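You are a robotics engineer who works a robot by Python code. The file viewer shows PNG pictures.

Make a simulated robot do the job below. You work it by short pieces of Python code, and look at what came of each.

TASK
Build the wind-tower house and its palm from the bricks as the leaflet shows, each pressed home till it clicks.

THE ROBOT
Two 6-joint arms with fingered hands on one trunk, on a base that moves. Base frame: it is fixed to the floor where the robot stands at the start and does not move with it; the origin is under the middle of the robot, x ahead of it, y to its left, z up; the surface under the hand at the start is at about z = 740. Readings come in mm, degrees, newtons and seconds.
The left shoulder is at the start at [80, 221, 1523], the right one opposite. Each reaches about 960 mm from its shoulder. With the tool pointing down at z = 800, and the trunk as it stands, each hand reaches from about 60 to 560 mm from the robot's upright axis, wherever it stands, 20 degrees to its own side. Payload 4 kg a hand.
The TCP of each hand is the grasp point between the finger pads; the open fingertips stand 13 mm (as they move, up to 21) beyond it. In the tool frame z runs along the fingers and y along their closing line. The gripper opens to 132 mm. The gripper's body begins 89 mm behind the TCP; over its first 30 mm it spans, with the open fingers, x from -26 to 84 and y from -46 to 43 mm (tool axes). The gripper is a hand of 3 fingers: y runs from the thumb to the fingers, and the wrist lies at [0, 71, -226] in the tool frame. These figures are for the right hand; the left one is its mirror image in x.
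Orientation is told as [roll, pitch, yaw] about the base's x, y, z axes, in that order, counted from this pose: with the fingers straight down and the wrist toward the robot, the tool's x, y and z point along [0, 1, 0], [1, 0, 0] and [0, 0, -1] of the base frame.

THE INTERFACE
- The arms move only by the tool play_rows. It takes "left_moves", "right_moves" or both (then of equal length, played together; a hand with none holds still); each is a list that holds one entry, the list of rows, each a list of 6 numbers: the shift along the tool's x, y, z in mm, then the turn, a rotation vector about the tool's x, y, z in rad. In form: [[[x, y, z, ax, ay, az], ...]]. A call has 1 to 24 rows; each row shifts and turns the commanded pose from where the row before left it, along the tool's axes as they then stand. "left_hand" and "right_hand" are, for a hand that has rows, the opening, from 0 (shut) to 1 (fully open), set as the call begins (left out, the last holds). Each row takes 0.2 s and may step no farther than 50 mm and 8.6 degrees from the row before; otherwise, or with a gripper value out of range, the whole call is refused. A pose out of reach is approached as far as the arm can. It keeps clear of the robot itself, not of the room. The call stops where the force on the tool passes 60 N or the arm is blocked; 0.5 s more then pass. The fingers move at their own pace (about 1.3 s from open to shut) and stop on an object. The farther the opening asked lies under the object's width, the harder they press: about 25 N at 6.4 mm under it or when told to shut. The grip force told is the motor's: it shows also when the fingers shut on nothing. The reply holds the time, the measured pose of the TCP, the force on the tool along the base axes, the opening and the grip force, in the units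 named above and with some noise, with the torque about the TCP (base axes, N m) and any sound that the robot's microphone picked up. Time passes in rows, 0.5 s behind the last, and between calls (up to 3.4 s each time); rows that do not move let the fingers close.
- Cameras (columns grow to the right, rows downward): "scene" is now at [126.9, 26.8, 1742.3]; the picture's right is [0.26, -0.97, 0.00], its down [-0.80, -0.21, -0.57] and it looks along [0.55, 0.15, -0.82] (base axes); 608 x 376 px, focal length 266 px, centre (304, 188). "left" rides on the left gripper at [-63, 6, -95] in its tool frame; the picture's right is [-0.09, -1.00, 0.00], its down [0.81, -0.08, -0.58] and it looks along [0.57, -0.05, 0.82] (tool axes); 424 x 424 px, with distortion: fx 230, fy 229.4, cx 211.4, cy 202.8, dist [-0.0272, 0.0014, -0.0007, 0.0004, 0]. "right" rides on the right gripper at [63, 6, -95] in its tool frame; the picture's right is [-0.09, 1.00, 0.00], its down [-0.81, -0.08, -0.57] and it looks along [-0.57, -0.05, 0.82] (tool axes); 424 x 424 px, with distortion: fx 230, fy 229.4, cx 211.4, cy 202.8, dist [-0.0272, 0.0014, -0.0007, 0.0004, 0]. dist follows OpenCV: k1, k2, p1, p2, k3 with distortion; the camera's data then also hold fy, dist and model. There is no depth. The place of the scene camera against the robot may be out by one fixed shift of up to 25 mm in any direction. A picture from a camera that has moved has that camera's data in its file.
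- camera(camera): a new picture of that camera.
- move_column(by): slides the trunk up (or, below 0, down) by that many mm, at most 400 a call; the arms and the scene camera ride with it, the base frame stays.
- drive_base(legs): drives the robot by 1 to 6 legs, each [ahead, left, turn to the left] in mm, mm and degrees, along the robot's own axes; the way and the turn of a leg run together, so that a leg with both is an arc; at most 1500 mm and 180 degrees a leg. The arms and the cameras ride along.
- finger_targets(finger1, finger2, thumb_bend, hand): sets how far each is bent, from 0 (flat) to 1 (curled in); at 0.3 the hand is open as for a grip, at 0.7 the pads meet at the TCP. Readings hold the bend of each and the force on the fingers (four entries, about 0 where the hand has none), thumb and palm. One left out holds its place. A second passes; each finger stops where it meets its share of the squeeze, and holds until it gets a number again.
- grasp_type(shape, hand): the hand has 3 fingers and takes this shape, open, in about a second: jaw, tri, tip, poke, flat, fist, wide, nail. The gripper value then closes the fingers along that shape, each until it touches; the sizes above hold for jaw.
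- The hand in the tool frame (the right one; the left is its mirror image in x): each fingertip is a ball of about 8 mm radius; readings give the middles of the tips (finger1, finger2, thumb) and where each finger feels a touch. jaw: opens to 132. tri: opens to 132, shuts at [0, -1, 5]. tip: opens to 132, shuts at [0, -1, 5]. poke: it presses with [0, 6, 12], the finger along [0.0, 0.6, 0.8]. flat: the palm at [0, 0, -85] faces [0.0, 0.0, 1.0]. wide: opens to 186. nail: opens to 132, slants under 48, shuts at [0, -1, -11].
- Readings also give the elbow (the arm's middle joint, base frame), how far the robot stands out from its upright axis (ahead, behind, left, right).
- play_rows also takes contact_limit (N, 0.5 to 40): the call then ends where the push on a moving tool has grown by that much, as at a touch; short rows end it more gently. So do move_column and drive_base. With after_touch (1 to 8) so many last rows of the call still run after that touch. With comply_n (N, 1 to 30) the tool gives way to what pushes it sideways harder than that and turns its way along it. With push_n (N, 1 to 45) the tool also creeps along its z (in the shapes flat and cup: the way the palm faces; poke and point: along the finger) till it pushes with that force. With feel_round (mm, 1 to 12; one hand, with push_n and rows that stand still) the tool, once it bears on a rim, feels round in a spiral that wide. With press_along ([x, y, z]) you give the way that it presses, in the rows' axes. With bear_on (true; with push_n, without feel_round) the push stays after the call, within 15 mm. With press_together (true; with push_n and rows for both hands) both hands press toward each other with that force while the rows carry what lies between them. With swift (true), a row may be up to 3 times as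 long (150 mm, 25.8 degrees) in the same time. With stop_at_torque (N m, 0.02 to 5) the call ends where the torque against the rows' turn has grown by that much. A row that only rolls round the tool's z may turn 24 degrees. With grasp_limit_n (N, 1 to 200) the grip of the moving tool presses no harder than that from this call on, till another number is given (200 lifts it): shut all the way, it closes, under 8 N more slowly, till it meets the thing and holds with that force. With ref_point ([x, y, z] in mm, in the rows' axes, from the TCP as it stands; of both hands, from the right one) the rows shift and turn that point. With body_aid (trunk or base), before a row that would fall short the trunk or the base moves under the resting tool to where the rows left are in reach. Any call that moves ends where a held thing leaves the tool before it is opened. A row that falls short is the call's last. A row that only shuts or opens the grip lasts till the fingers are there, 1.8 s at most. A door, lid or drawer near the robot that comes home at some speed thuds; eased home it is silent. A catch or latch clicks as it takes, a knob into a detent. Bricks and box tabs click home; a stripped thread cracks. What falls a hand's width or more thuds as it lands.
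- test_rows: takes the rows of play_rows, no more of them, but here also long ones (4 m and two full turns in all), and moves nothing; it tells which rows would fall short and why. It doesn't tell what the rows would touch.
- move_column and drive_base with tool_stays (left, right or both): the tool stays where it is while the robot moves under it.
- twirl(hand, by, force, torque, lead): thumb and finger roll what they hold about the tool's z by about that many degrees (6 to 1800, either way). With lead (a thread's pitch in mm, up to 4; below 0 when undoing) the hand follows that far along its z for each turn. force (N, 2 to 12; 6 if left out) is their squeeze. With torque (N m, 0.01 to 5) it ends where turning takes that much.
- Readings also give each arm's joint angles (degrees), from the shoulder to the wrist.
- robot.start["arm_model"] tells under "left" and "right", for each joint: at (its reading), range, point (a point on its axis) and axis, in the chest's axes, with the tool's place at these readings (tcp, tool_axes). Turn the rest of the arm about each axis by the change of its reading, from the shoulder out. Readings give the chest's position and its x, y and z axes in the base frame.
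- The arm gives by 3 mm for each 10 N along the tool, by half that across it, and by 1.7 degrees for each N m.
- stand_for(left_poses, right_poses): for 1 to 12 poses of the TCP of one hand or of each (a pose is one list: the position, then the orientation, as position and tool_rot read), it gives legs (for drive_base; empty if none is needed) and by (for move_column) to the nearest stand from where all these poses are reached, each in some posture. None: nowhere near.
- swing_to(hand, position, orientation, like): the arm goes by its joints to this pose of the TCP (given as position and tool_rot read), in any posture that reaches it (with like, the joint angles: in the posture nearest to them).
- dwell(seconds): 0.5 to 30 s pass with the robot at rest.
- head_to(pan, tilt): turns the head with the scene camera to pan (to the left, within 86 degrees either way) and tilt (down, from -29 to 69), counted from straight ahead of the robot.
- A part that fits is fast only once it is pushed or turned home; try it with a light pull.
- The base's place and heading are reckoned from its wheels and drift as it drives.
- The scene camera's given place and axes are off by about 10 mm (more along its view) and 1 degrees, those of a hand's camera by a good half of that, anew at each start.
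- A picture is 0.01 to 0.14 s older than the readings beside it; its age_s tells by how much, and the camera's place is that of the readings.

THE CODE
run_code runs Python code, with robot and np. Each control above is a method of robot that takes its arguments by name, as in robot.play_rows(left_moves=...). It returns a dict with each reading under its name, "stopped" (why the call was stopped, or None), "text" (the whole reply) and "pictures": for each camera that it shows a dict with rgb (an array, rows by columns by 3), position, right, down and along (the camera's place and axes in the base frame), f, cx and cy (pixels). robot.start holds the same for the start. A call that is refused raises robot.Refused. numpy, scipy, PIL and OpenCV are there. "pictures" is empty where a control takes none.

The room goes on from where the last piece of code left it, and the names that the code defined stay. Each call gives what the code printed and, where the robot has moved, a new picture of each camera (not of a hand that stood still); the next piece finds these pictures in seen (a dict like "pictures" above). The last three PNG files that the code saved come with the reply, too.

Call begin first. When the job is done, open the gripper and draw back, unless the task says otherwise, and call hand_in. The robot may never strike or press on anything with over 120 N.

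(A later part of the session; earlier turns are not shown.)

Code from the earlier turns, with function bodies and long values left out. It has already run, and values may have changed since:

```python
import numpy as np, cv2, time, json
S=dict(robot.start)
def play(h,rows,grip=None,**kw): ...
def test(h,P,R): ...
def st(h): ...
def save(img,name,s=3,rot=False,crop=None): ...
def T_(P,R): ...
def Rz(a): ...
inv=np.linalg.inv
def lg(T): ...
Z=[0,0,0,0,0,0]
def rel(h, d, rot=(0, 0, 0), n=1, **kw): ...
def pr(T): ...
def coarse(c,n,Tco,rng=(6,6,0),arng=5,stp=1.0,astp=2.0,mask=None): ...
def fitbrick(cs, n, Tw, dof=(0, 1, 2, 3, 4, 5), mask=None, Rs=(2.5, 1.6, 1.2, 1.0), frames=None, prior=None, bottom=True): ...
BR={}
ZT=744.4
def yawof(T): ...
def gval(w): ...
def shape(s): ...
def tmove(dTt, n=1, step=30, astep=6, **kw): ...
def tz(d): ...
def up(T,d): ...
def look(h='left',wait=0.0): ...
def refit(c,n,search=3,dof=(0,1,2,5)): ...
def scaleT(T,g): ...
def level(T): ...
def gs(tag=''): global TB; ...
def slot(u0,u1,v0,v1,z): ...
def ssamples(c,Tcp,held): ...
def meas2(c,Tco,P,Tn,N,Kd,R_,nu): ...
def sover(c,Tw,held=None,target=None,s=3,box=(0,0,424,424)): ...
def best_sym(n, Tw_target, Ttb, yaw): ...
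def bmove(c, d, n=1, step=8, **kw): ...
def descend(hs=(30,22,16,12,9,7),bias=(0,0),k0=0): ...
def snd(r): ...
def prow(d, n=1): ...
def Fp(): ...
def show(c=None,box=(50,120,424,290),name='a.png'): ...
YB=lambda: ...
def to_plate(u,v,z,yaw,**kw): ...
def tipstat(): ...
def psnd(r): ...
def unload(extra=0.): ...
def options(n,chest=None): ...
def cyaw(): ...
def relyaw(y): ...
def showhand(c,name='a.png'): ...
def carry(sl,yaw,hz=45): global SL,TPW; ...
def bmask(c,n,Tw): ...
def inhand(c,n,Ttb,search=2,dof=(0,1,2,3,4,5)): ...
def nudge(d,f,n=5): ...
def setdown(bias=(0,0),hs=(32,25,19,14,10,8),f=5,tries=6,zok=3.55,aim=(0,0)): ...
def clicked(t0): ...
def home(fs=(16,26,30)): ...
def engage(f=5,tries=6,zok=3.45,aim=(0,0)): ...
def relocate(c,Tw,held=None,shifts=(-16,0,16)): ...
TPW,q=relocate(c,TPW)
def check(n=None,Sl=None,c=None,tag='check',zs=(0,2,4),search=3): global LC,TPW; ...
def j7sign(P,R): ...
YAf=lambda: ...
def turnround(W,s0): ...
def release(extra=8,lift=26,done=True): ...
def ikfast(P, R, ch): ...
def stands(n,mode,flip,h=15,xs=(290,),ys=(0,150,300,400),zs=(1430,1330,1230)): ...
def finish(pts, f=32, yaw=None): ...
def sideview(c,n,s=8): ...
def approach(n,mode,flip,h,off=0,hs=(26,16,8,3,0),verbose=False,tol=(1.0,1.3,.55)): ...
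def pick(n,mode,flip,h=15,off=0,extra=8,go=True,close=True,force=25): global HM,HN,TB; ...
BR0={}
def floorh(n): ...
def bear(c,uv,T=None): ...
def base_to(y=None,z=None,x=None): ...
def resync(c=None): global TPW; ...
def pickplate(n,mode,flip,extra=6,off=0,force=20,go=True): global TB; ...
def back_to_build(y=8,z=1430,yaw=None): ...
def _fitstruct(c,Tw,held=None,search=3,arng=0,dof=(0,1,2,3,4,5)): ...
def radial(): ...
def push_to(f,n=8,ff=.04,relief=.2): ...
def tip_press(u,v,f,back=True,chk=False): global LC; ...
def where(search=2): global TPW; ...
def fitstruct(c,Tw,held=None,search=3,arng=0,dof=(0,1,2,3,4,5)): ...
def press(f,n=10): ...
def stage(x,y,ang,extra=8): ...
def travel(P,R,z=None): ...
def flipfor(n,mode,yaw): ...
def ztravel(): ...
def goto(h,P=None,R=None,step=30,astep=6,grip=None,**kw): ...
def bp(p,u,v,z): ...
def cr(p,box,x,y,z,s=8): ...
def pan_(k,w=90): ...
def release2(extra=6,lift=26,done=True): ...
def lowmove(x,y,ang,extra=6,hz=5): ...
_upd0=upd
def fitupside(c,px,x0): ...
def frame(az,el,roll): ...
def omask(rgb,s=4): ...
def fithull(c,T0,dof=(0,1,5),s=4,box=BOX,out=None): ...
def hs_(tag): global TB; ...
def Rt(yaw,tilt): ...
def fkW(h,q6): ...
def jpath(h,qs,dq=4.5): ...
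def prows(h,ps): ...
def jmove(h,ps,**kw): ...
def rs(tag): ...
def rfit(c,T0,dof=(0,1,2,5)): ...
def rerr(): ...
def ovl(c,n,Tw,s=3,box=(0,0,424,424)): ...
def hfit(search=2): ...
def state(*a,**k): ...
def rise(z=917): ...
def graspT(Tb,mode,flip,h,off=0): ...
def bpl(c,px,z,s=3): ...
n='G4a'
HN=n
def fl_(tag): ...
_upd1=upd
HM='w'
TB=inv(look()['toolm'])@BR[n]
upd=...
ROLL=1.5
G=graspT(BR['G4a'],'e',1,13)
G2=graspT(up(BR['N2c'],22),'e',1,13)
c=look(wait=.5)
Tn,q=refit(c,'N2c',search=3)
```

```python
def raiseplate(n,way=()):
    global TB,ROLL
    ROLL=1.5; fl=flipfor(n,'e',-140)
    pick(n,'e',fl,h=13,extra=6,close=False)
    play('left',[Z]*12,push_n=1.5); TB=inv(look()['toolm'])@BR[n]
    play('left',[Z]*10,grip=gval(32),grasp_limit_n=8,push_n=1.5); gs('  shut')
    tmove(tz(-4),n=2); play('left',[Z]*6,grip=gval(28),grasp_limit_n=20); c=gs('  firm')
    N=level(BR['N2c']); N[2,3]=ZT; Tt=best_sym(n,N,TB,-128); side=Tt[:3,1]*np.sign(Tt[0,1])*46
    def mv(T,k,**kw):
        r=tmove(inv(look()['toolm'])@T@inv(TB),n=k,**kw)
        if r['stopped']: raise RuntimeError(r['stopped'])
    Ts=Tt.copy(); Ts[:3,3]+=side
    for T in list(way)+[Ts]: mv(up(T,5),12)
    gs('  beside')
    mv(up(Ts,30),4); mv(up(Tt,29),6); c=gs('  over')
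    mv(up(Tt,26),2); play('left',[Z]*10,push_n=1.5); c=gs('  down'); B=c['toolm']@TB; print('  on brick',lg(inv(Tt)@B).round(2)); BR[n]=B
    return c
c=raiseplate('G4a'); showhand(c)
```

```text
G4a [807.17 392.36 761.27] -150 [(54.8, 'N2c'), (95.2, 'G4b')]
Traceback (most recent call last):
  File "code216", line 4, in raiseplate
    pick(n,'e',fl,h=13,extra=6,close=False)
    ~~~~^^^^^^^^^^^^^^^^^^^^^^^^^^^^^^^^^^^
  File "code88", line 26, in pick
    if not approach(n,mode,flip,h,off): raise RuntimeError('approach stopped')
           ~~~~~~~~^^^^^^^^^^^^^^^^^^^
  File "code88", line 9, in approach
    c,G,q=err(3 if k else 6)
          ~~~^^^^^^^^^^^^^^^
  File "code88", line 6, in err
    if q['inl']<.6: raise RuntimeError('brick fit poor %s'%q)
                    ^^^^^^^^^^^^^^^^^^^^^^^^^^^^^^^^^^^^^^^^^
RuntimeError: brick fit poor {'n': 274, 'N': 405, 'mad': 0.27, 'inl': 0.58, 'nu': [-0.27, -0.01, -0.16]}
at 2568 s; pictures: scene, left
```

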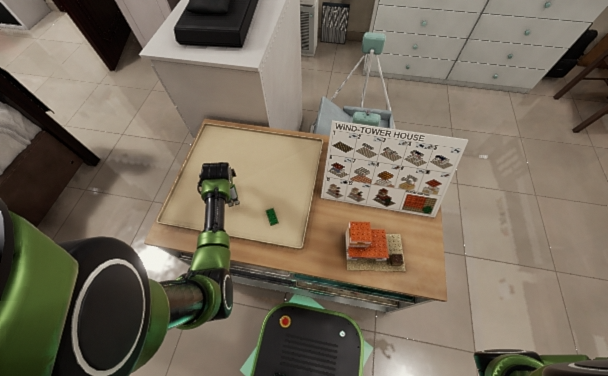

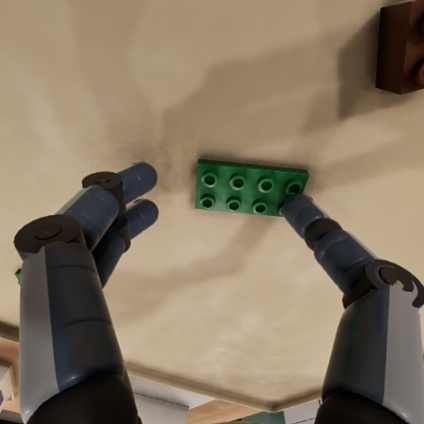

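```python
st('left'); rel('left',[0,0,25],n=3); c=look(wait=.5); T0=BR['G4a'].copy(); res=[]
for dx in (-16,0,16):
    BR['G4a']=T0@T_([dx,0,0],np.eye(3)); Tn,q=refit(c,'G4a',search=5); res.append((q['inl'],dx,Tn)); print(dx,pr(Tn),q['inl'])
BR['G4a']=max(res,key=lambda a:a[0])[2]
c=raiseplate('G4a'); showhand(c)
```

```text
left P [807.7, 392.7, 769.9] rot [0.2, -1.6, -150.6] F [-1.0, 0.0, -0.3] w 69.3 gf 0.0 q [19, 5, 0, 81, -8, -48, -166] stop None
-16 [793.15 384.38 743.4   -0.     0.    29.55] 0.45
0 [806.93 392.5  743.93  -0.     0.    29.56] 0.63
16 [820.78 400.48 744.17  -0.     0.    29.5 ] 0.94
G4a [820.88 400.54 761.57] -150 [(52.2, 'N2c'), (104.1, 'G4b')]
  at grasp [ 0.9  -0.26  0.34 -0.11 -0.13 -0.  ] 0.79
  shut [ 1.14 -1.35 20.42  1.92  0.91 -0.2 ] 0.79 w 46.3 gf 5.3 ff [2.3, 2.1, 0.1, 0.0, 5.0, 0.0] [ 30.    5.8  31.    5.2 -31.    3.6] touch [[-11.1, 29.2, 12.1], [10.6, 27.1, 8.7], [3.2, -32.8, 12.0]] F [0.1, -0.5, 1.9]
  firm [ 1.02 -0.59 22.12  4.51  1.05  0.04] 0.81 w 43.3 gf 20.0 ff [7.9, 8.9, 0.0, 0.0, 16.0, 0.1] [ 29.    5.4  28.5   4.6 -30.2   2.6] touch [[-7.8, 28.6, 13.5], [9.3, 27.9, 14.1], [3.3, -31.4, 12.5]] F [-0.1, -0.1, 1.1]
  beside [ 1.04 -0.47 22.26  4.41  0.58  0.15] 0.86 w 43.3 gf 20.3 ff [8.1, 8.8, 0.1, 0.1, 15.5, 0.0] [ 29.    5.4  28.5   4.6 -30.2   2.6] touch [[-8.1, 29.4, 14.1], [9.1, 29.8, 14.0], [2.6, -31.5, 13.3]] F [-0.6, -1.1, 0.1]
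  over [ 0.87 -0.47 22.1   4.55  0.22  0.11] 0.86 w 43.3 gf 20.3 ff [8.1, 8.7, 0.0, 0.0, 15.4, 0.0] [ 29.    5.4  28.5   4.6 -30.2   2.6] touch [[-8.1, 29.1, 13.4], [8.8, 28.5, 15.2], [3.2, -31.8, 12.8]] F [-0.3, 0.5, 0.2]
  down [ 0.96 -0.46 22.13  4.53  0.75  0.12] 0.85 w 43.0 gf 19.9 ff [8.0, 8.9, 0.0, 0.0, 15.9, 0.0] [ 29.    5.4  28.5   4.6 -30.2   2.6] touch [[-7.8, 28.8, 14.1], [8.5, 29.0, 13.8], [2.7, -32.5, 13.2]] F [0.4, 0.3, 1.9]
  on brick [-0.12  1.19 22.65 -0.62 -0.19  0.2 ]
at 2597 s; pictures: scene, left, a.png
```

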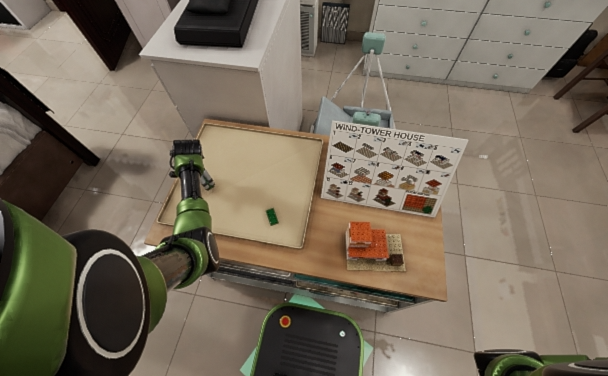

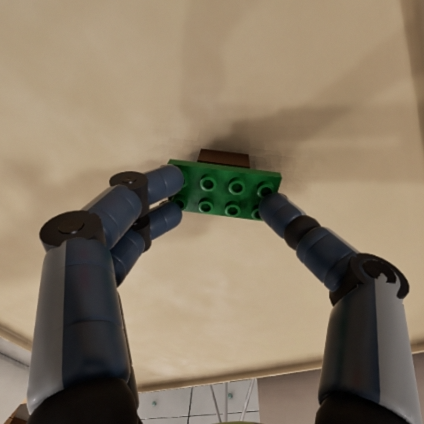

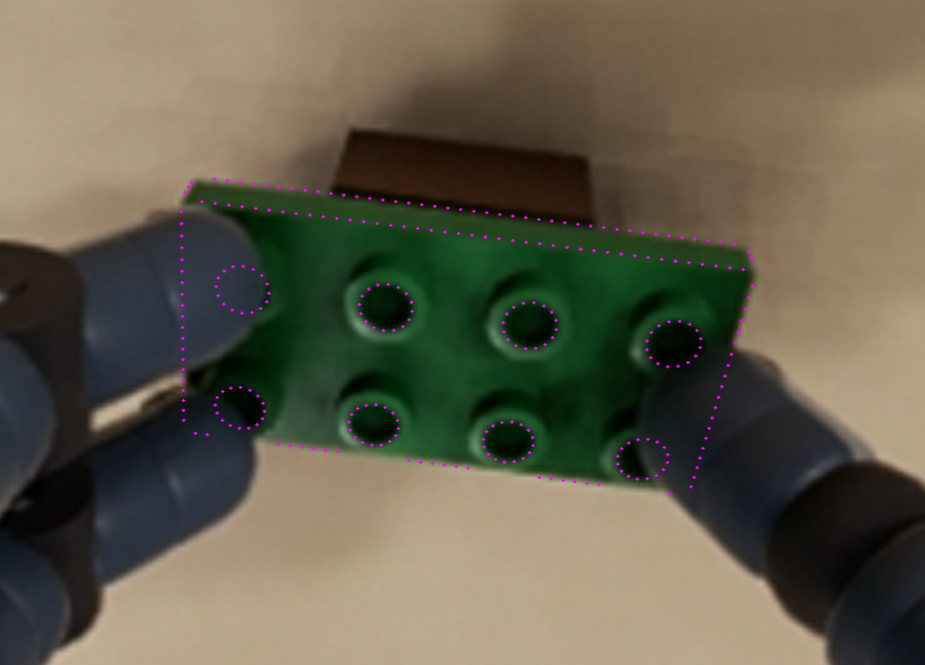

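```python
def padgrip(n,yaw,h=4.2,lift=14,dof=(0,1,2,3,4,5)):
    global HN,HM,TB,ROLL
    ROLL=1.0; fl=flipfor(n,'e',yaw)
    def fit(search=2):
        c=look(wait=.5); Tco=inv(c['Twc'])@BR[n]
        Tco,s_=coarse(c,n,Tco,rng=(search,search,search),arng=2,mask=c['fm']); Tw,q=fitbrick(c,n,c['Twc']@Tco,mask=c['fm'],dof=dof)
        if q['inl']<.68: raise RuntimeError('fit poor %s'%q)
        BR[n]=Tw; E=inv(c['toolm'])@graspT(Tw,'e',fl,h); print('  ',lg(E).round(2),q['inl'],'z',Tw[2,3].round(1)); return c,E
    c,E=fit(3)
    for d in (14,6):
        if E[2,3]>d+3:
            r=tmove(E@tz(-d),step=5,contact_limit=2); c,E=fit()
            if r['stopped']: raise RuntimeError(r['stopped'])
    for k in range(7):
        e=lg(E)
        if abs(e[2])<.5 and abs(e[0])<1 and abs(e[1])<.9: break
        D=scaleT(E,.6) if abs(e[2])<2 else E
        tmove(D@tz(-2),step=4,contact_limit=2); r=tmove(tz(2),n=2,contact_limit=2)
        if r['stopped']: raise RuntimeError(r['stopped'])
        c,E=fit()
    else: raise RuntimeError('no good pose')
    HN=n; HM='e'; TB=inv(c['toolm'])@BR[n]
    play('left',[Z]*12,grip=gval(40),grasp_limit_n=7); gs('  shut'); play('left',[Z]*6,grip=gval(36),grasp_limit_n=16); gs('  firm')
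    r=tmove(tz(-6),n=4,contact_limit=2); print(r['stopped']); tmove(tz(6-lift),n=2); c=gs('  lifted'); BR0[n]=BR.pop(n); return c
play('left',[Z]*6,grip=gval(71)); rel('left',[0,0,4],n=2)
c=padgrip('G4a',-128); showhand(c)
```

```text
[ 0.45  1.03 16.94  3.77  0.33 -0.4 ] 0.86 z 766.4
   [ 0.5  -0.31  6.78  0.07 -0.29  0.1 ] 0.82 z 767.4
   [ 0.81  1.4  -0.1  -0.14  0.21 -0.46] 0.78 z 766.8
   [-0.37 -0.36 -0.11  0.35 -0.01 -0.07] 0.81 z 766.8
  shut [-0.27  0.17  7.95  1.6   0.25  0.23] 0.8 w 59.4 gf 7.0 ff [3.6, 3.6, 0.0, 0.0, 7.0, 0.1] [ 37.3   5.2  37.7   5.5 -37.4   4.4] touch [[-10.9, 31.6, 4.9], [12.4, 31.1, 5.9], [0.3, -31.6, 4.8]] F [0.2, 0.2, -0.4]
  firm [-0.29  0.61  7.88  1.56  0.37  0.24] 0.76 w 58.3 gf 16.7 ff [7.9, 7.8, 0.0, 0.1, 15.6, 0.0] [ 37.3   5.2  37.7   5.5 -36.4   4.7] touch [[-12.1, 32.3, 5.2], [11.7, 31.6, 4.8], [0.3, -30.4, 4.3]] F [0.5, 1.1, -0.4]
None
  lifted [-0.32  0.63  7.85  1.51  0.28  0.27] 0.77 w 58.3 gf 15.7 ff [7.8, 7.8, 0.0, 0.1, 15.7, 0.1] [ 37.3   5.2  37.7   5.5 -36.4   4.7] touch [[-12.5, 31.5, 4.7], [12.2, 31.5, 5.6], [-0.6, -30.6, 3.9]] F [0.0, 0.8, -0.4]
at 2612 s; pictures: scene, left, a.png
```

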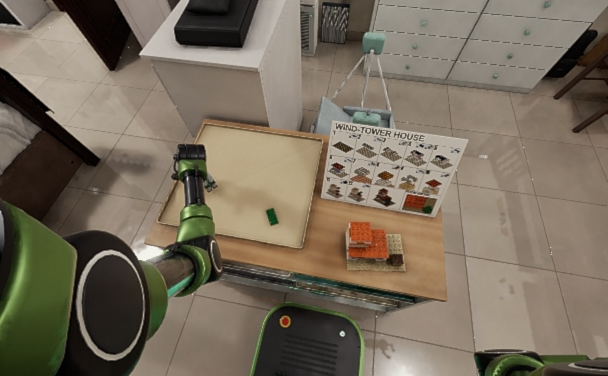

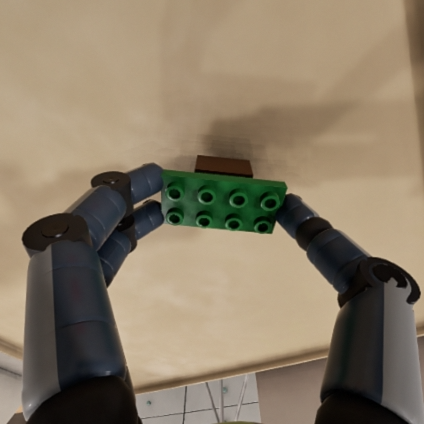

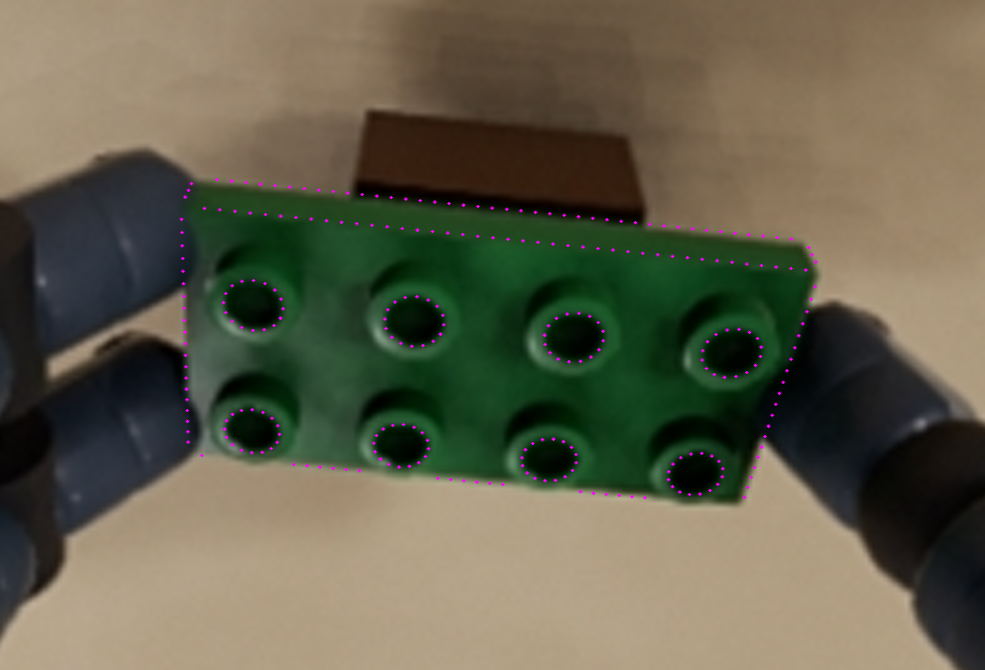

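```python
Tn=T_([800,345,ZT+22.3],Rz(27)); Tn=best_sym('G4a',Tn,TB,-150); G=Tn@inv(TB); ch=S['chest position']
Gw=graspT(Tn,'w',flipfor('G4b','w',-70) if False else 0,-8); 
for f in (0,1):
    Gw=graspT(Tn,'w',f,-8); print(round(yawof(Gw)),ikfast(Gw[:3,3],Gw[:3,:3],ch),ikfast(Gw[:3,3]+[0,0,45],Gw[:3,:3],ch))
print(round(yawof(G)),ikfast(G[:3,3],G[:3,:3],ch))
tmove(tz(8),n=3,contact_limit=2)
t=test('left',up(G,6)[:3,3],G[:3,:3]); print(t[:30])
if 'every row' in t:
    r=tmove(inv(look()['toolm'])@up(G,6),n=22,contact_limit=2); print(r['stopped']); c=gs('moved')
    r=tmove(tz(7),n=10,contact_limit=1.0); print(r['stopped']); c=gs('down'); B=c['toolm']@TB; print(pr(B)); showhand(c)
```

```text
117 (33, [24, 11, 71, 39, -82, 88]) (27, [24, 10, 81, 39, -88, 93])
-63 (20, [7, 16, 65, -36, -95, -69]) (13, [7, 14, 75, -37, -102, -74])
-153 (11, [13, 2, 85, -12, -50, -161])
every row is in reach
left fin
None
moved [-0.26  0.62  7.94  1.58  0.27  0.2 ] 0.71 w 58.3 gf 16.0 ff [7.9, 7.8, 0.1, 0.0, 15.8, 0.0] [ 37.3   5.2  37.7   5.5 -36.4   4.7] touch [[-12.0, 32.4, 4.9], [12.5, 31.7, 4.4], [-0.1, -31.1, 3.8]] F [0.5, 0.0, -0.5]
stopped in row 10 (left hand): the force on the tool changed by as much as was asked; the commanded pose now lies on the row's line, as far along as the tool got
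down [-0.28  0.44  7.68  1.6   0.33  0.23] 0.73 w 58.3 gf 16.1 ff [8.4, 7.7, 0.0, 0.1, 16.3, 0.0] [ 37.3   5.2  37.7   5.5 -36.4   4.7] touch [[-11.6, 31.7, 4.9], [12.3, 32.1, 5.6], [0.3, -30.9, 3.4]] F [0.0, -0.8, 0.6]
[801.51 345.66 766.74   0.3   -0.3   27.3 ]
at 2623 s; pictures: scene, left, a.png
```

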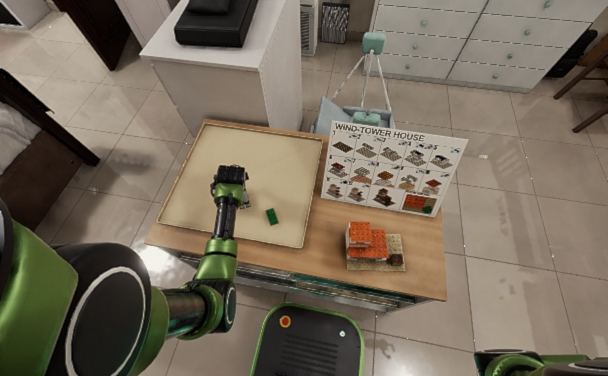

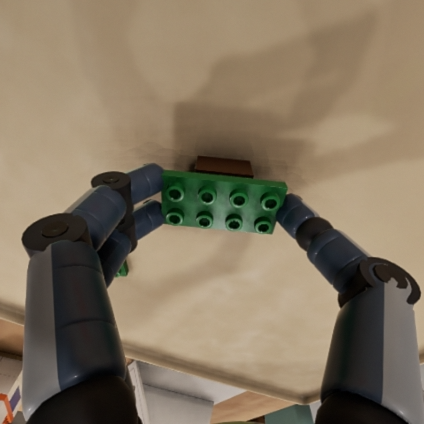

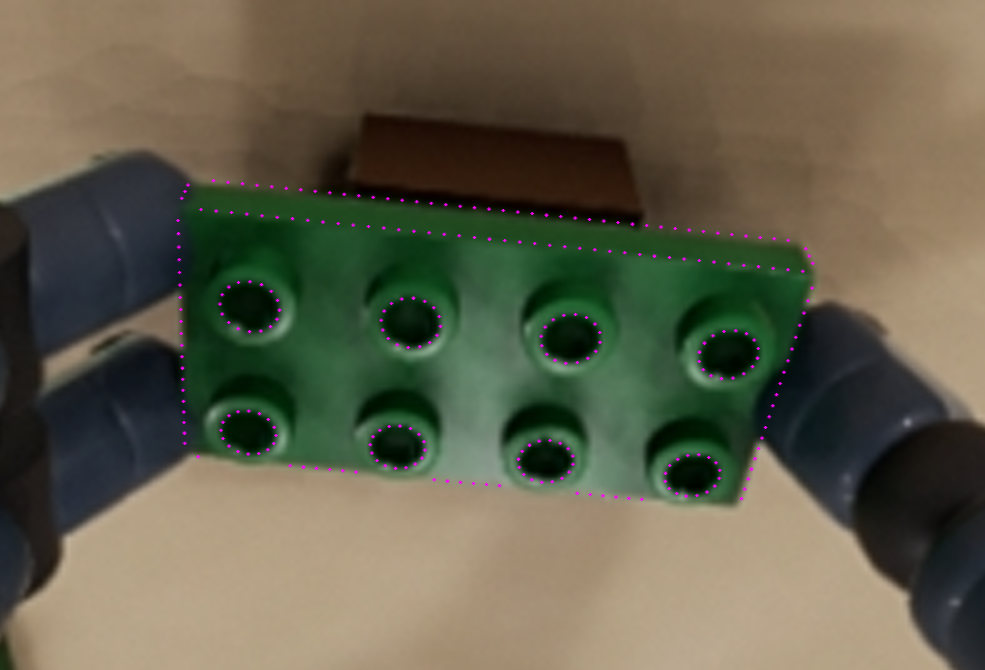

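```python
play('left',[Z]*6,grip=gval(72)); rel('left',[0,0,30],n=4); c=look(wait=.5)
BR['G4a']=B.copy(); Tn,q=refit(c,'G4a',search=3,dof=(0,1,2,3,4,5)); print(pr(Tn),q); BR['G4a']=Tn; BR['N2c']=level(Tn); BR['N2c'][2,3]=ZT
rel('left',[0,0,20],n=2)
n='G4b'; ROLL=1.5; fl=flipfor(n,'e',-140)
pick(n,'e',fl,h=13,extra=6,close=False)
play('left',[Z]*12,push_n=1.5); TB=inv(look()['toolm'])@BR[n]
play('left',[Z]*10,grip=gval(32),grasp_limit_n=8,push_n=1.5); gs('  shut')
tmove(tz(-4),n=2); play('left',[Z]*6,grip=gval(28),grasp_limit_n=20); c=gs('  firm')
def mv(T,k,**kw):
    r=tmove(inv(look()['toolm'])@T@inv(TB),n=k,**kw)
    if r['stopped']: raise RuntimeError(r['stopped'])
U=BR['G4a']; Tt=best_sym(n,T_(U[:3,3]+[0,0,10.9],Rz(pr(U)[5]+40)),TB,-113)
Ts=Tt.copy(); Ts[:3,3]=[788,252,ZT]
mv(up(Ts,5),10); gs('  beside'); mv(up(Ts,41),5); mv(up(Tt,7),8); c=gs('  over')
mv(up(Tt,3),2); play('left',[Z]*10,push_n=1.2); c=gs('  down'); B2=c['toolm']@TB; print('  on pair',lg(inv(Tt)@B2).round(2)); BR[n]=B2; showhand(c)
```

```text
[800.88 345.6  766.81   0.21  -0.07  27.34] {'n': 401, 'N': 411, 'mad': 0.21, 'inl': 0.89, 'nu': [-0.26, 0.0, -0.17]}
G4b [751.08 225.5  762.08] -148 [(43.8, 'rim'), (56.4, 'G4a')]
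  at grasp [-0.12 -0.36 -0.59  0.09  0.11 -0.26] 0.8
  at grasp [-0.24  0.29 -0.56  0.12  0.21  0.24] 0.78
  at grasp [ 0.38  0.82 -0.07  0.09  0.2   0.29] 0.78
  shut [ 0.6  -0.49 20.    2.32  1.07 -0.07] 0.78 w 46.4 gf 5.5 ff [2.6, 2.3, 0.0, 0.0, 5.3, 0.1] [ 32.2   4.7  32.2   5.  -30.    3. ] touch [[-9.4, 28.1, 9.2], [10.3, 28.7, 8.7], [-0.9, -30.8, 12.3]] F [-1.0, -0.9, 4.3]
  firm [ 0.36 -0.88 22.99  1.99  1.03 -0.36] 0.78 w 41.4 gf 20.0 ff [8.7, 7.5, 0.0, 0.0, 27.9, 0.0] [ 27.6   4.6  28.8   4.3 -26.1   3.1] touch [[-8.2, 27.6, 13.9], [7.3, 28.8, 12.9], [-0.2, -28.4, 13.0]] F [-0.5, -0.1, 3.5]
  beside [ 0.34 -0.81 23.05  1.47  0.66 -0.12] 0.87 w 41.4 gf 20.0 ff [7.8, 7.2, 0.0, 0.0, 21.0, 0.1] [ 27.6   4.6  28.8   4.3 -26.1   3.1] touch [[-7.9, 27.5, 13.7], [8.1, 27.7, 12.7], [0.4, -27.9, 13.1]] F [0.7, 0.3, -0.3]
  over [ 0.36 -0.85 23.05  1.64  0.57 -0.07] 0.85 w 41.4 gf 20.4 ff [7.7, 7.2, 0.0, 0.0, 20.6, 0.0] [ 27.6   4.6  28.8   4.3 -26.1   3.1] touch [[-7.9, 28.1, 13.7], [8.3, 27.8, 12.7], [0.1, -27.8, 13.7]] F [-0.8, 0.2, 0.0]
  down [ 0.39 -0.83 23.09  1.5   0.62  0.04] 0.85 w 41.4 gf 20.0 ff [7.7, 7.3, 0.0, 0.1, 20.7, 0.0] [ 27.6   4.6  28.8   4.3 -26.1   3.1] touch [[-8.3, 28.5, 14.4], [8.0, 27.5, 12.7], [0.8, -27.7, 13.3]] F [-0.1, 0.1, 1.3]
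  on pair [-0.54 -0.7  -0.   -0.09  0.32 -0.09]
at 2660 s; pictures: scene, left, a.png
```

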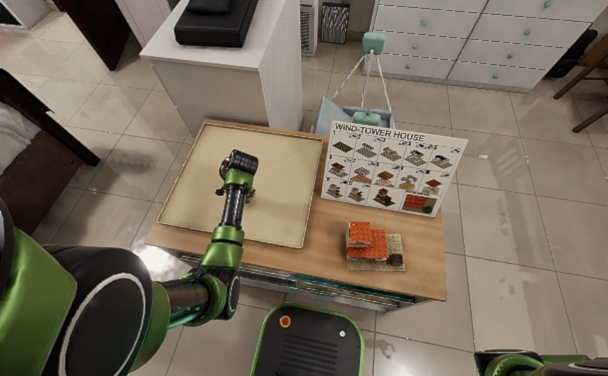

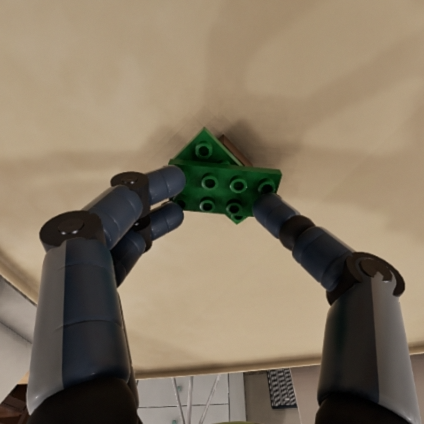

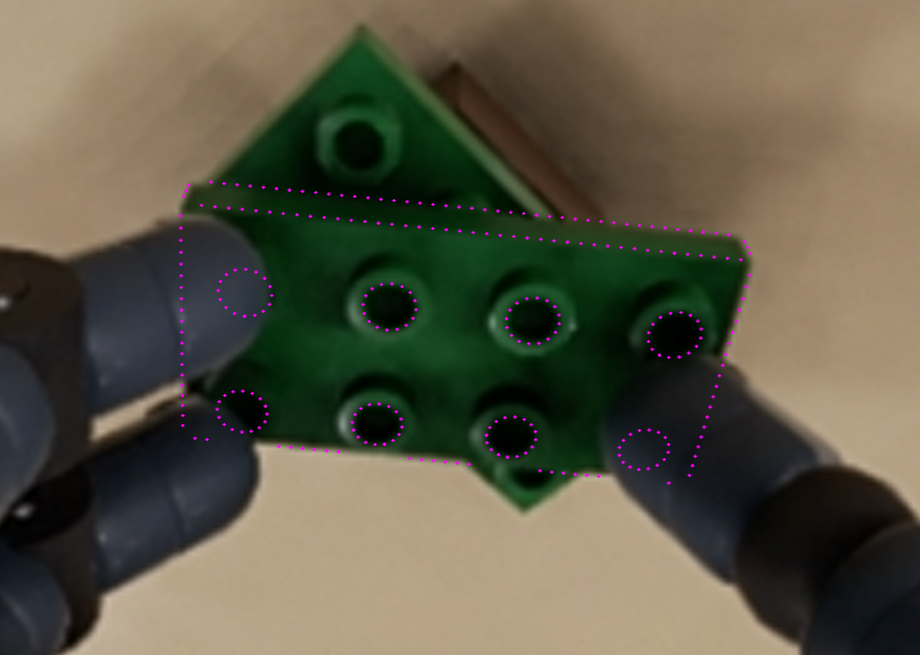

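```python
play('left',[[0,0,-.25,0,0,0]]*6,grip=gval(71)); rel('left',[0,0,4],n=2)
c=padgrip('G4b',-113); showhand(c)
```

```text
[-0.94 -1.76 18.2   0.39  0.54  0.04] 0.86 z 777.2
   [ 1.49 -0.07 14.28  0.05  0.29  0.03] 0.86 z 778.0
   [-1.65  0.31  6.16  0.11 -0.44  0.06] 0.85 z 777.3
   [ 1.14 -0.19  0.09  0.02  0.3   0.06] 0.86 z 777.2
   [1.45 0.73 0.13 0.01 0.34 0.05] 0.83 z 777.5
   [ 0.25 -0.45  0.52  0.12 -0.34  0.07] 0.8 z 778.1
   [-0.24  0.71 -0.91  0.11 -0.28  0.05] 0.82 z 777.5
   [ 0.16  0.34 -0.53 -0.33  0.16 -0.48] 0.81 z 778.1
   [ 1.09 -0.59  0.3  -0.01 -0.22  0.08] 0.81 z 778.0
   [-0.64  0.39  0.79  0.31  0.42  0.08] 0.85 z 777.4
Traceback (most recent call last):
  File "code221", line 2, in <module>
    c=padgrip('G4b',-113); showhand(c)
  File "code218", line 21, in padgrip
    else: raise RuntimeError('no good pose')
          ^^^^^^^^^^^^^^^^^^^^^^^^^^^^^^^^^^
RuntimeError: no good pose
at 2681 s; pictures: scene, left
```

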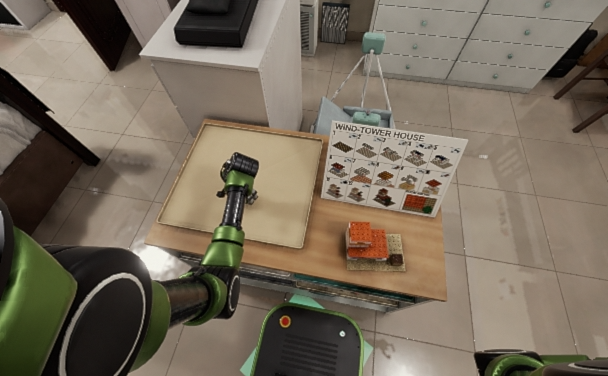

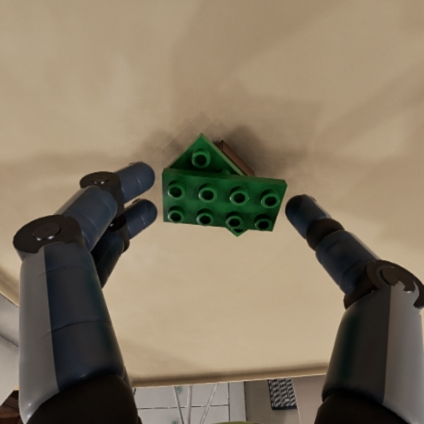

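```python
c=padgrip('G4b',-113); showhand(c)
```

```text
[-0.63  0.36  0.75  0.34  0.48  0.11] 0.83 z 777.5
   [ 0.34 -0.56 -0.52  0.01 -0.09  0.1 ] 0.81 z 777.5
   [-0.69  0.61 -0.79  0.06  0.02  0.06] 0.83 z 777.2
   [-0.03 -0.98 -0.75 -0.    0.02  0.06] 0.83 z 777.6
   [ 0.79 -1.01  0.27 -0.01 -0.01  0.05] 0.83 z 776.8
   [-0.56  0.82  1.02  0.07  0.09  0.05] 0.84 z 777.7
   [-0.74  1.06  1.16  0.12  0.07  0.04] 0.84 z 778.0
   [-0.74 -0.52 -0.57 -0.29 -0.21 -0.35] 0.83 z 778.1
Traceback (most recent call last):
  File "code222", line 1, in <module>
    c=padgrip('G4b',-113); showhand(c)
  File "code218", line 21, in padgrip
    else: raise RuntimeError('no good pose')
          ^^^^^^^^^^^^^^^^^^^^^^^^^^^^^^^^^^
RuntimeError: no good pose
at 2696 s; pictures: scene
```

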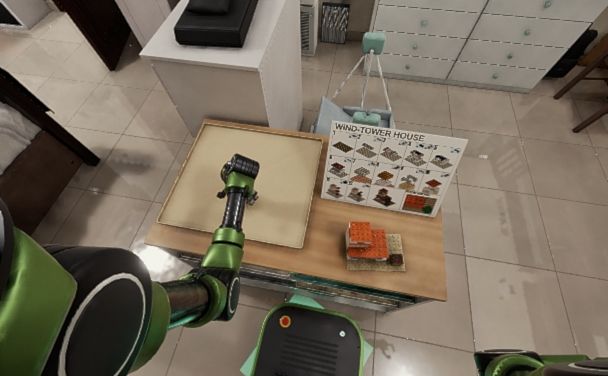

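```python
c=padgrip('G4b',-113,h=3.7); showhand(c)
```

```text
[-0.72 -0.54 -0.06 -0.29 -0.17 -0.38] 0.82 z 778.1
  shut [-0.77  0.2   7.28  0.85 -0.99 -0.61] 0.79 w 59.4 gf 7.5 ff [3.4, 3.4, 0.0, 0.0, 6.8, 0.1] [ 38.5   4.4  38.6   5.  -38.1   4.4] touch [[-12.0, 31.5, 4.7], [11.3, 31.6, 4.4], [-0.6, -32.1, 3.9]] F [-0.2, 0.2, -0.1]
  firm [-0.73  0.68  7.09  1.15 -0.43 -0.59] 0.8 w 58.4 gf 15.8 ff [8.3, 8.6, 0.1, 0.0, 16.7, 0.0] [ 38.5   4.4  38.6   5.  -36.8   4. ] touch [[-11.5, 31.6, 5.7], [11.1, 32.4, 5.3], [0.3, -31.3, 4.1]] F [0.2, 0.1, -1.1]
None
  lifted [-0.78  0.69  7.03  1.16 -0.5  -0.56] 0.8 w 58.4 gf 16.2 ff [8.2, 8.5, 0.0, 0.1, 16.8, 0.1] [ 38.5   4.4  38.6   5.  -36.8   4. ] touch [[-12.5, 31.0, 4.9], [10.9, 32.3, 5.2], [-0.5, -31.3, 3.1]] F [0.7, 0.7, -0.8]
at 2703 s; pictures: scene, left, a.png
```

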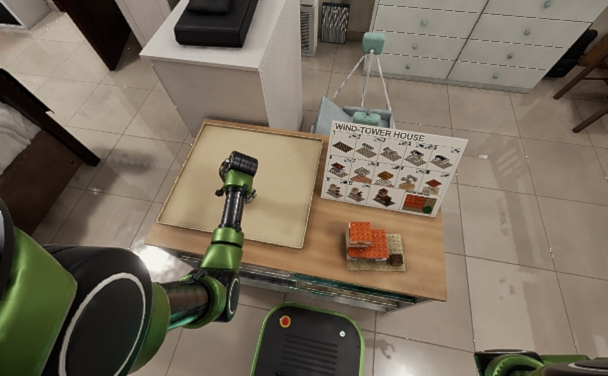

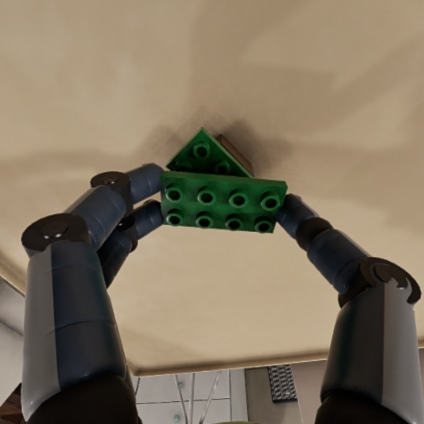

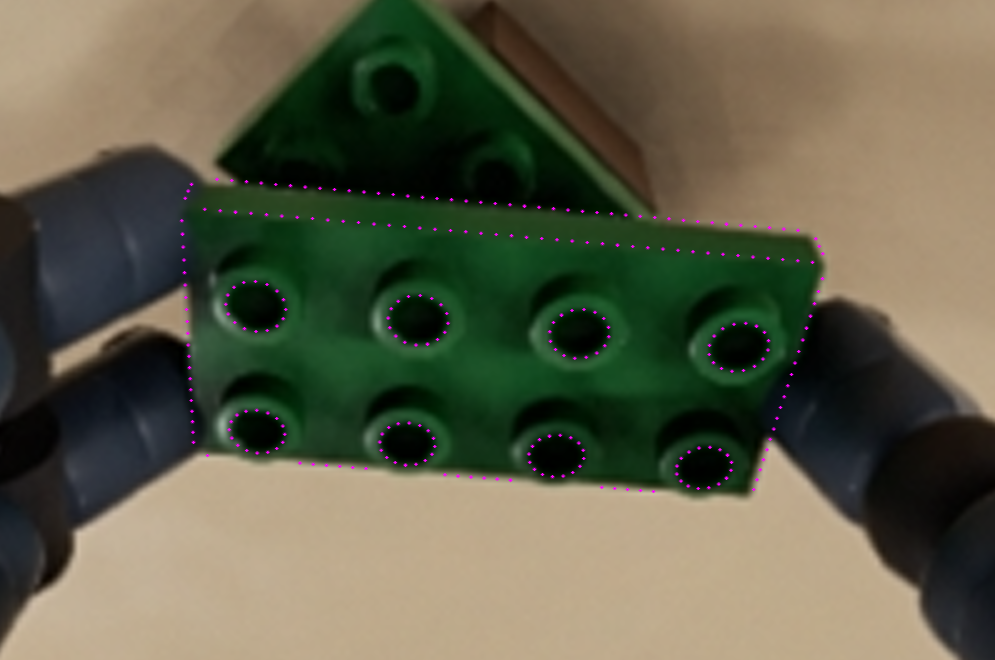

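```python
tmove(tz(-30),step=10); base_to(z=1450)
sl=slot(0,2,4,8,113.3); sl[0,3]+=8; print(pr(sl))
c=carry(sl,YAf(),hz=32)
e,c=descend(hs=(20,12,6,3)); r=bmove(c,np.r_[-e[:2]*.5,-1.5,-e[3:]*.5],contact_limit=2)
play('left',[Z]*10,push_n=1.2); e,c=state(tag='down'); show(box=(100,60,340,260))
```

```text
base [287.6, 9.4, 0.2] [288.0, 7.7, 1446.9] hand [801.3, 347.8, 828.2] [8.0, 5.0, 0.0, 88.0, -34.0, -73.0, -117.0] elbow [433.7, 239.3, 1076.2]
[ 24.   96.  113.3   0.    0.   90. ]
left P [714.4, -74.4, 900.3] rot [0.5, -1.0, -171.8] F [0.3, 0.0, -0.3] w 58.2 gf 15.8 q [-48, 6, 0, 98, -32, -81, -125] stop None
  over [-0.32  0.51  7.5   1.52 -0.27 -0.86] 0.78 w 58.2 gf 15.8 ff [8.3, 8.5, 0.0, 0.0, 16.6, 0.1] [ 38.5   4.4  38.6   5.  -36.8   4. ] touch [[-12.0, 31.6, 5.2], [10.9, 31.7, 5.7], [0.3, -31.6, 4.2]] F [0.3, 0.0, -0.3]
  plate [612.16 -65.61 747.5    0.03   0.   -81.36] {'studs': 12, 'mad': 0.23, 'inl': 0.74} moved [-0.9 -0.   1.1  0.1 -0.2 -0.2]
  None err [ 0.29  3.42 31.21  0.51 -0.13  0.48] hand [-0.33  0.51  7.5   1.47 -0.35 -0.86] 0.78 12 0.74 Fp [-0.4 -0.6  0.1]
  20 err [-0.81  0.45 20.61 -0.16  0.76  0.27] hand [-0.46  0.55  7.42  1.34 -0.66 -0.73] 0.8 17 0.65 Fp [-0.2  0.1 -0.1]
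  12 err [ 0.08  0.77 12.57 -0.15  0.17 -0.21] hand [-0.42  0.53  7.45  1.42 -0.58 -0.78] 0.81 13 0.73 Fp [-0.1 -0.2  0.2]
  6 err [-0.7   0.13  4.95  0.3  -0.53 -0.19] hand [-0.36  0.45  7.48  1.4  -0.26 -0.77] 0.8 13 0.68 Fp [ 0.   0.1 -0. ]
  end 3 err [-0.06  0.55  2.81  0.18  0.06 -0.29] hand [-0.37  0.48  7.46  1.3  -0.23 -0.67] 0.81 13 0.68 Fp [ 0.2  0.3 -0.2]
down err [-0.35 -0.07 -0.37 -0.18 -0.48  0.4 ] hand [-0.37  0.45  7.42  1.54 -0.17 -0.81] 0.83 17 0.71 Fp [ 0.1 -0.2  0.4]
at 2721 s; pictures: scene, right, left, a.png
```

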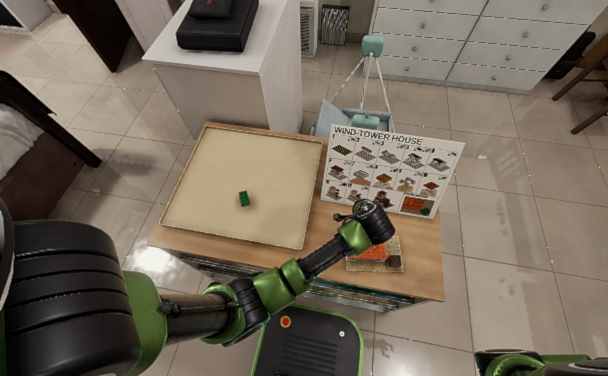

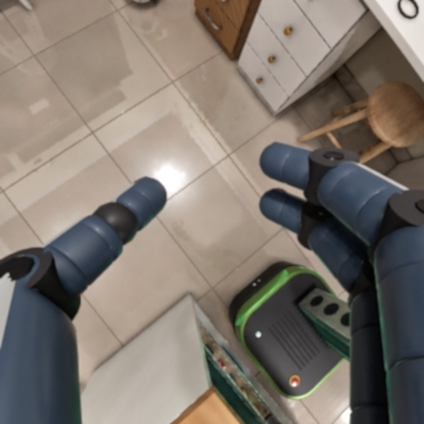

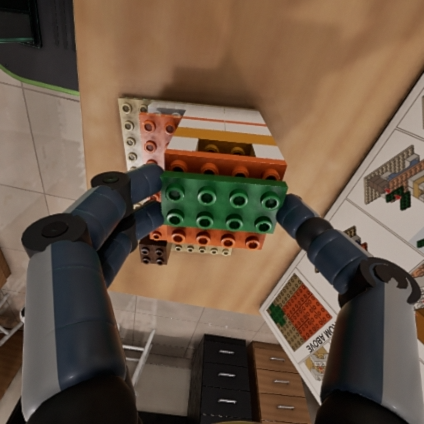

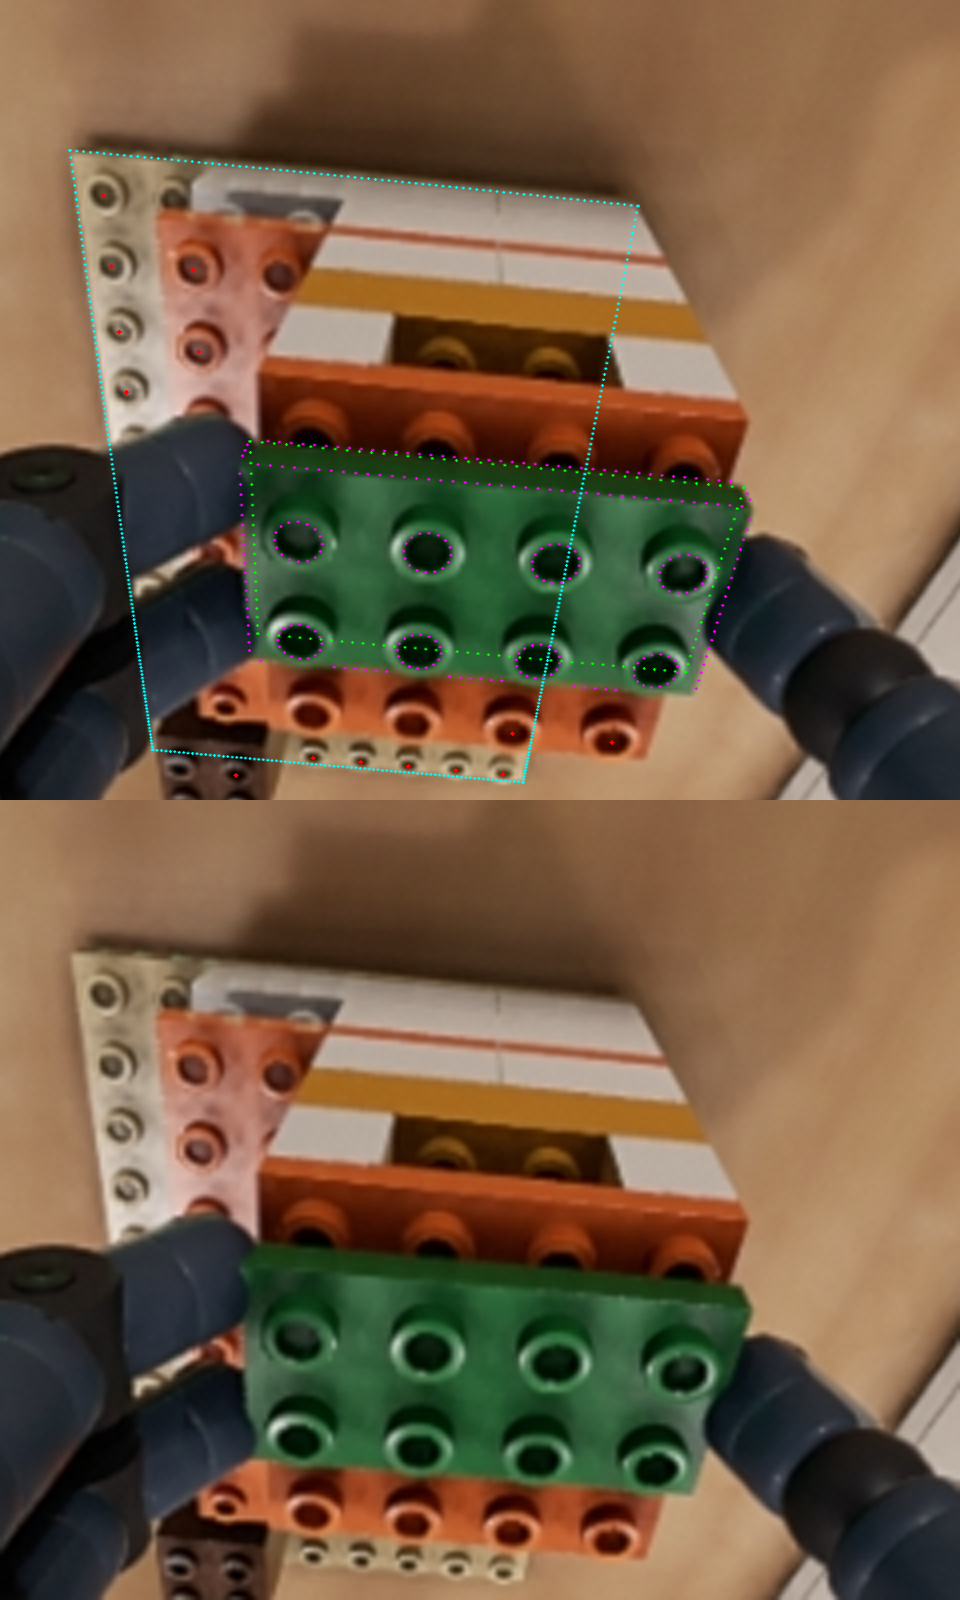

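```python
PARK=inv(TPW)@c['toolm']@TB
play('left',[Z]*6,grip=gval(72)); rel('left',[0,0,34],n=5,contact_limit=2); c=look(wait=.5); save(c['rgb'],'b.png',4,crop=(100,60,340,260))
rise(930); goto('left',[770,190,925],[0,0,-125]); goto('left',[800,330,880],[0,0,-100])
ROLL=3.0; n='G4a'; fl=flipfor(n,'w',-63); play('left',[Z]*3,grip=gval(39))
HU=14.5-22.3
G=graspT(BR[n],'w',fl,HU); print(yawof(G),test('left',up(G,55)[:3,3],G[:3,:3])[:30]); goto('left',up(G,55)[:3,3],G[:3,:3])
c=look(wait=.5); Tn,q=refit(c,n,search=4,dof=(0,1,2,3,4,5)); print(pr(Tn),q,pr(BR[n])); ovl(c,n,Tn,s=4,box=(100,60,340,280)).save('a.png')
```

```text
-62.6679343255905 every row is in reach
left fin
[800.9  345.41 766.07  -0.44   0.53  27.26] {'n': 371, 'N': 388, 'mad': 0.14, 'inl': 0.89, 'nu': [-0.25, 0.04, -0.09]} [800.88 345.6  766.81   0.21  -0.07  27.34]
at 2735 s; pictures: scene, left, b.png, a.png
```

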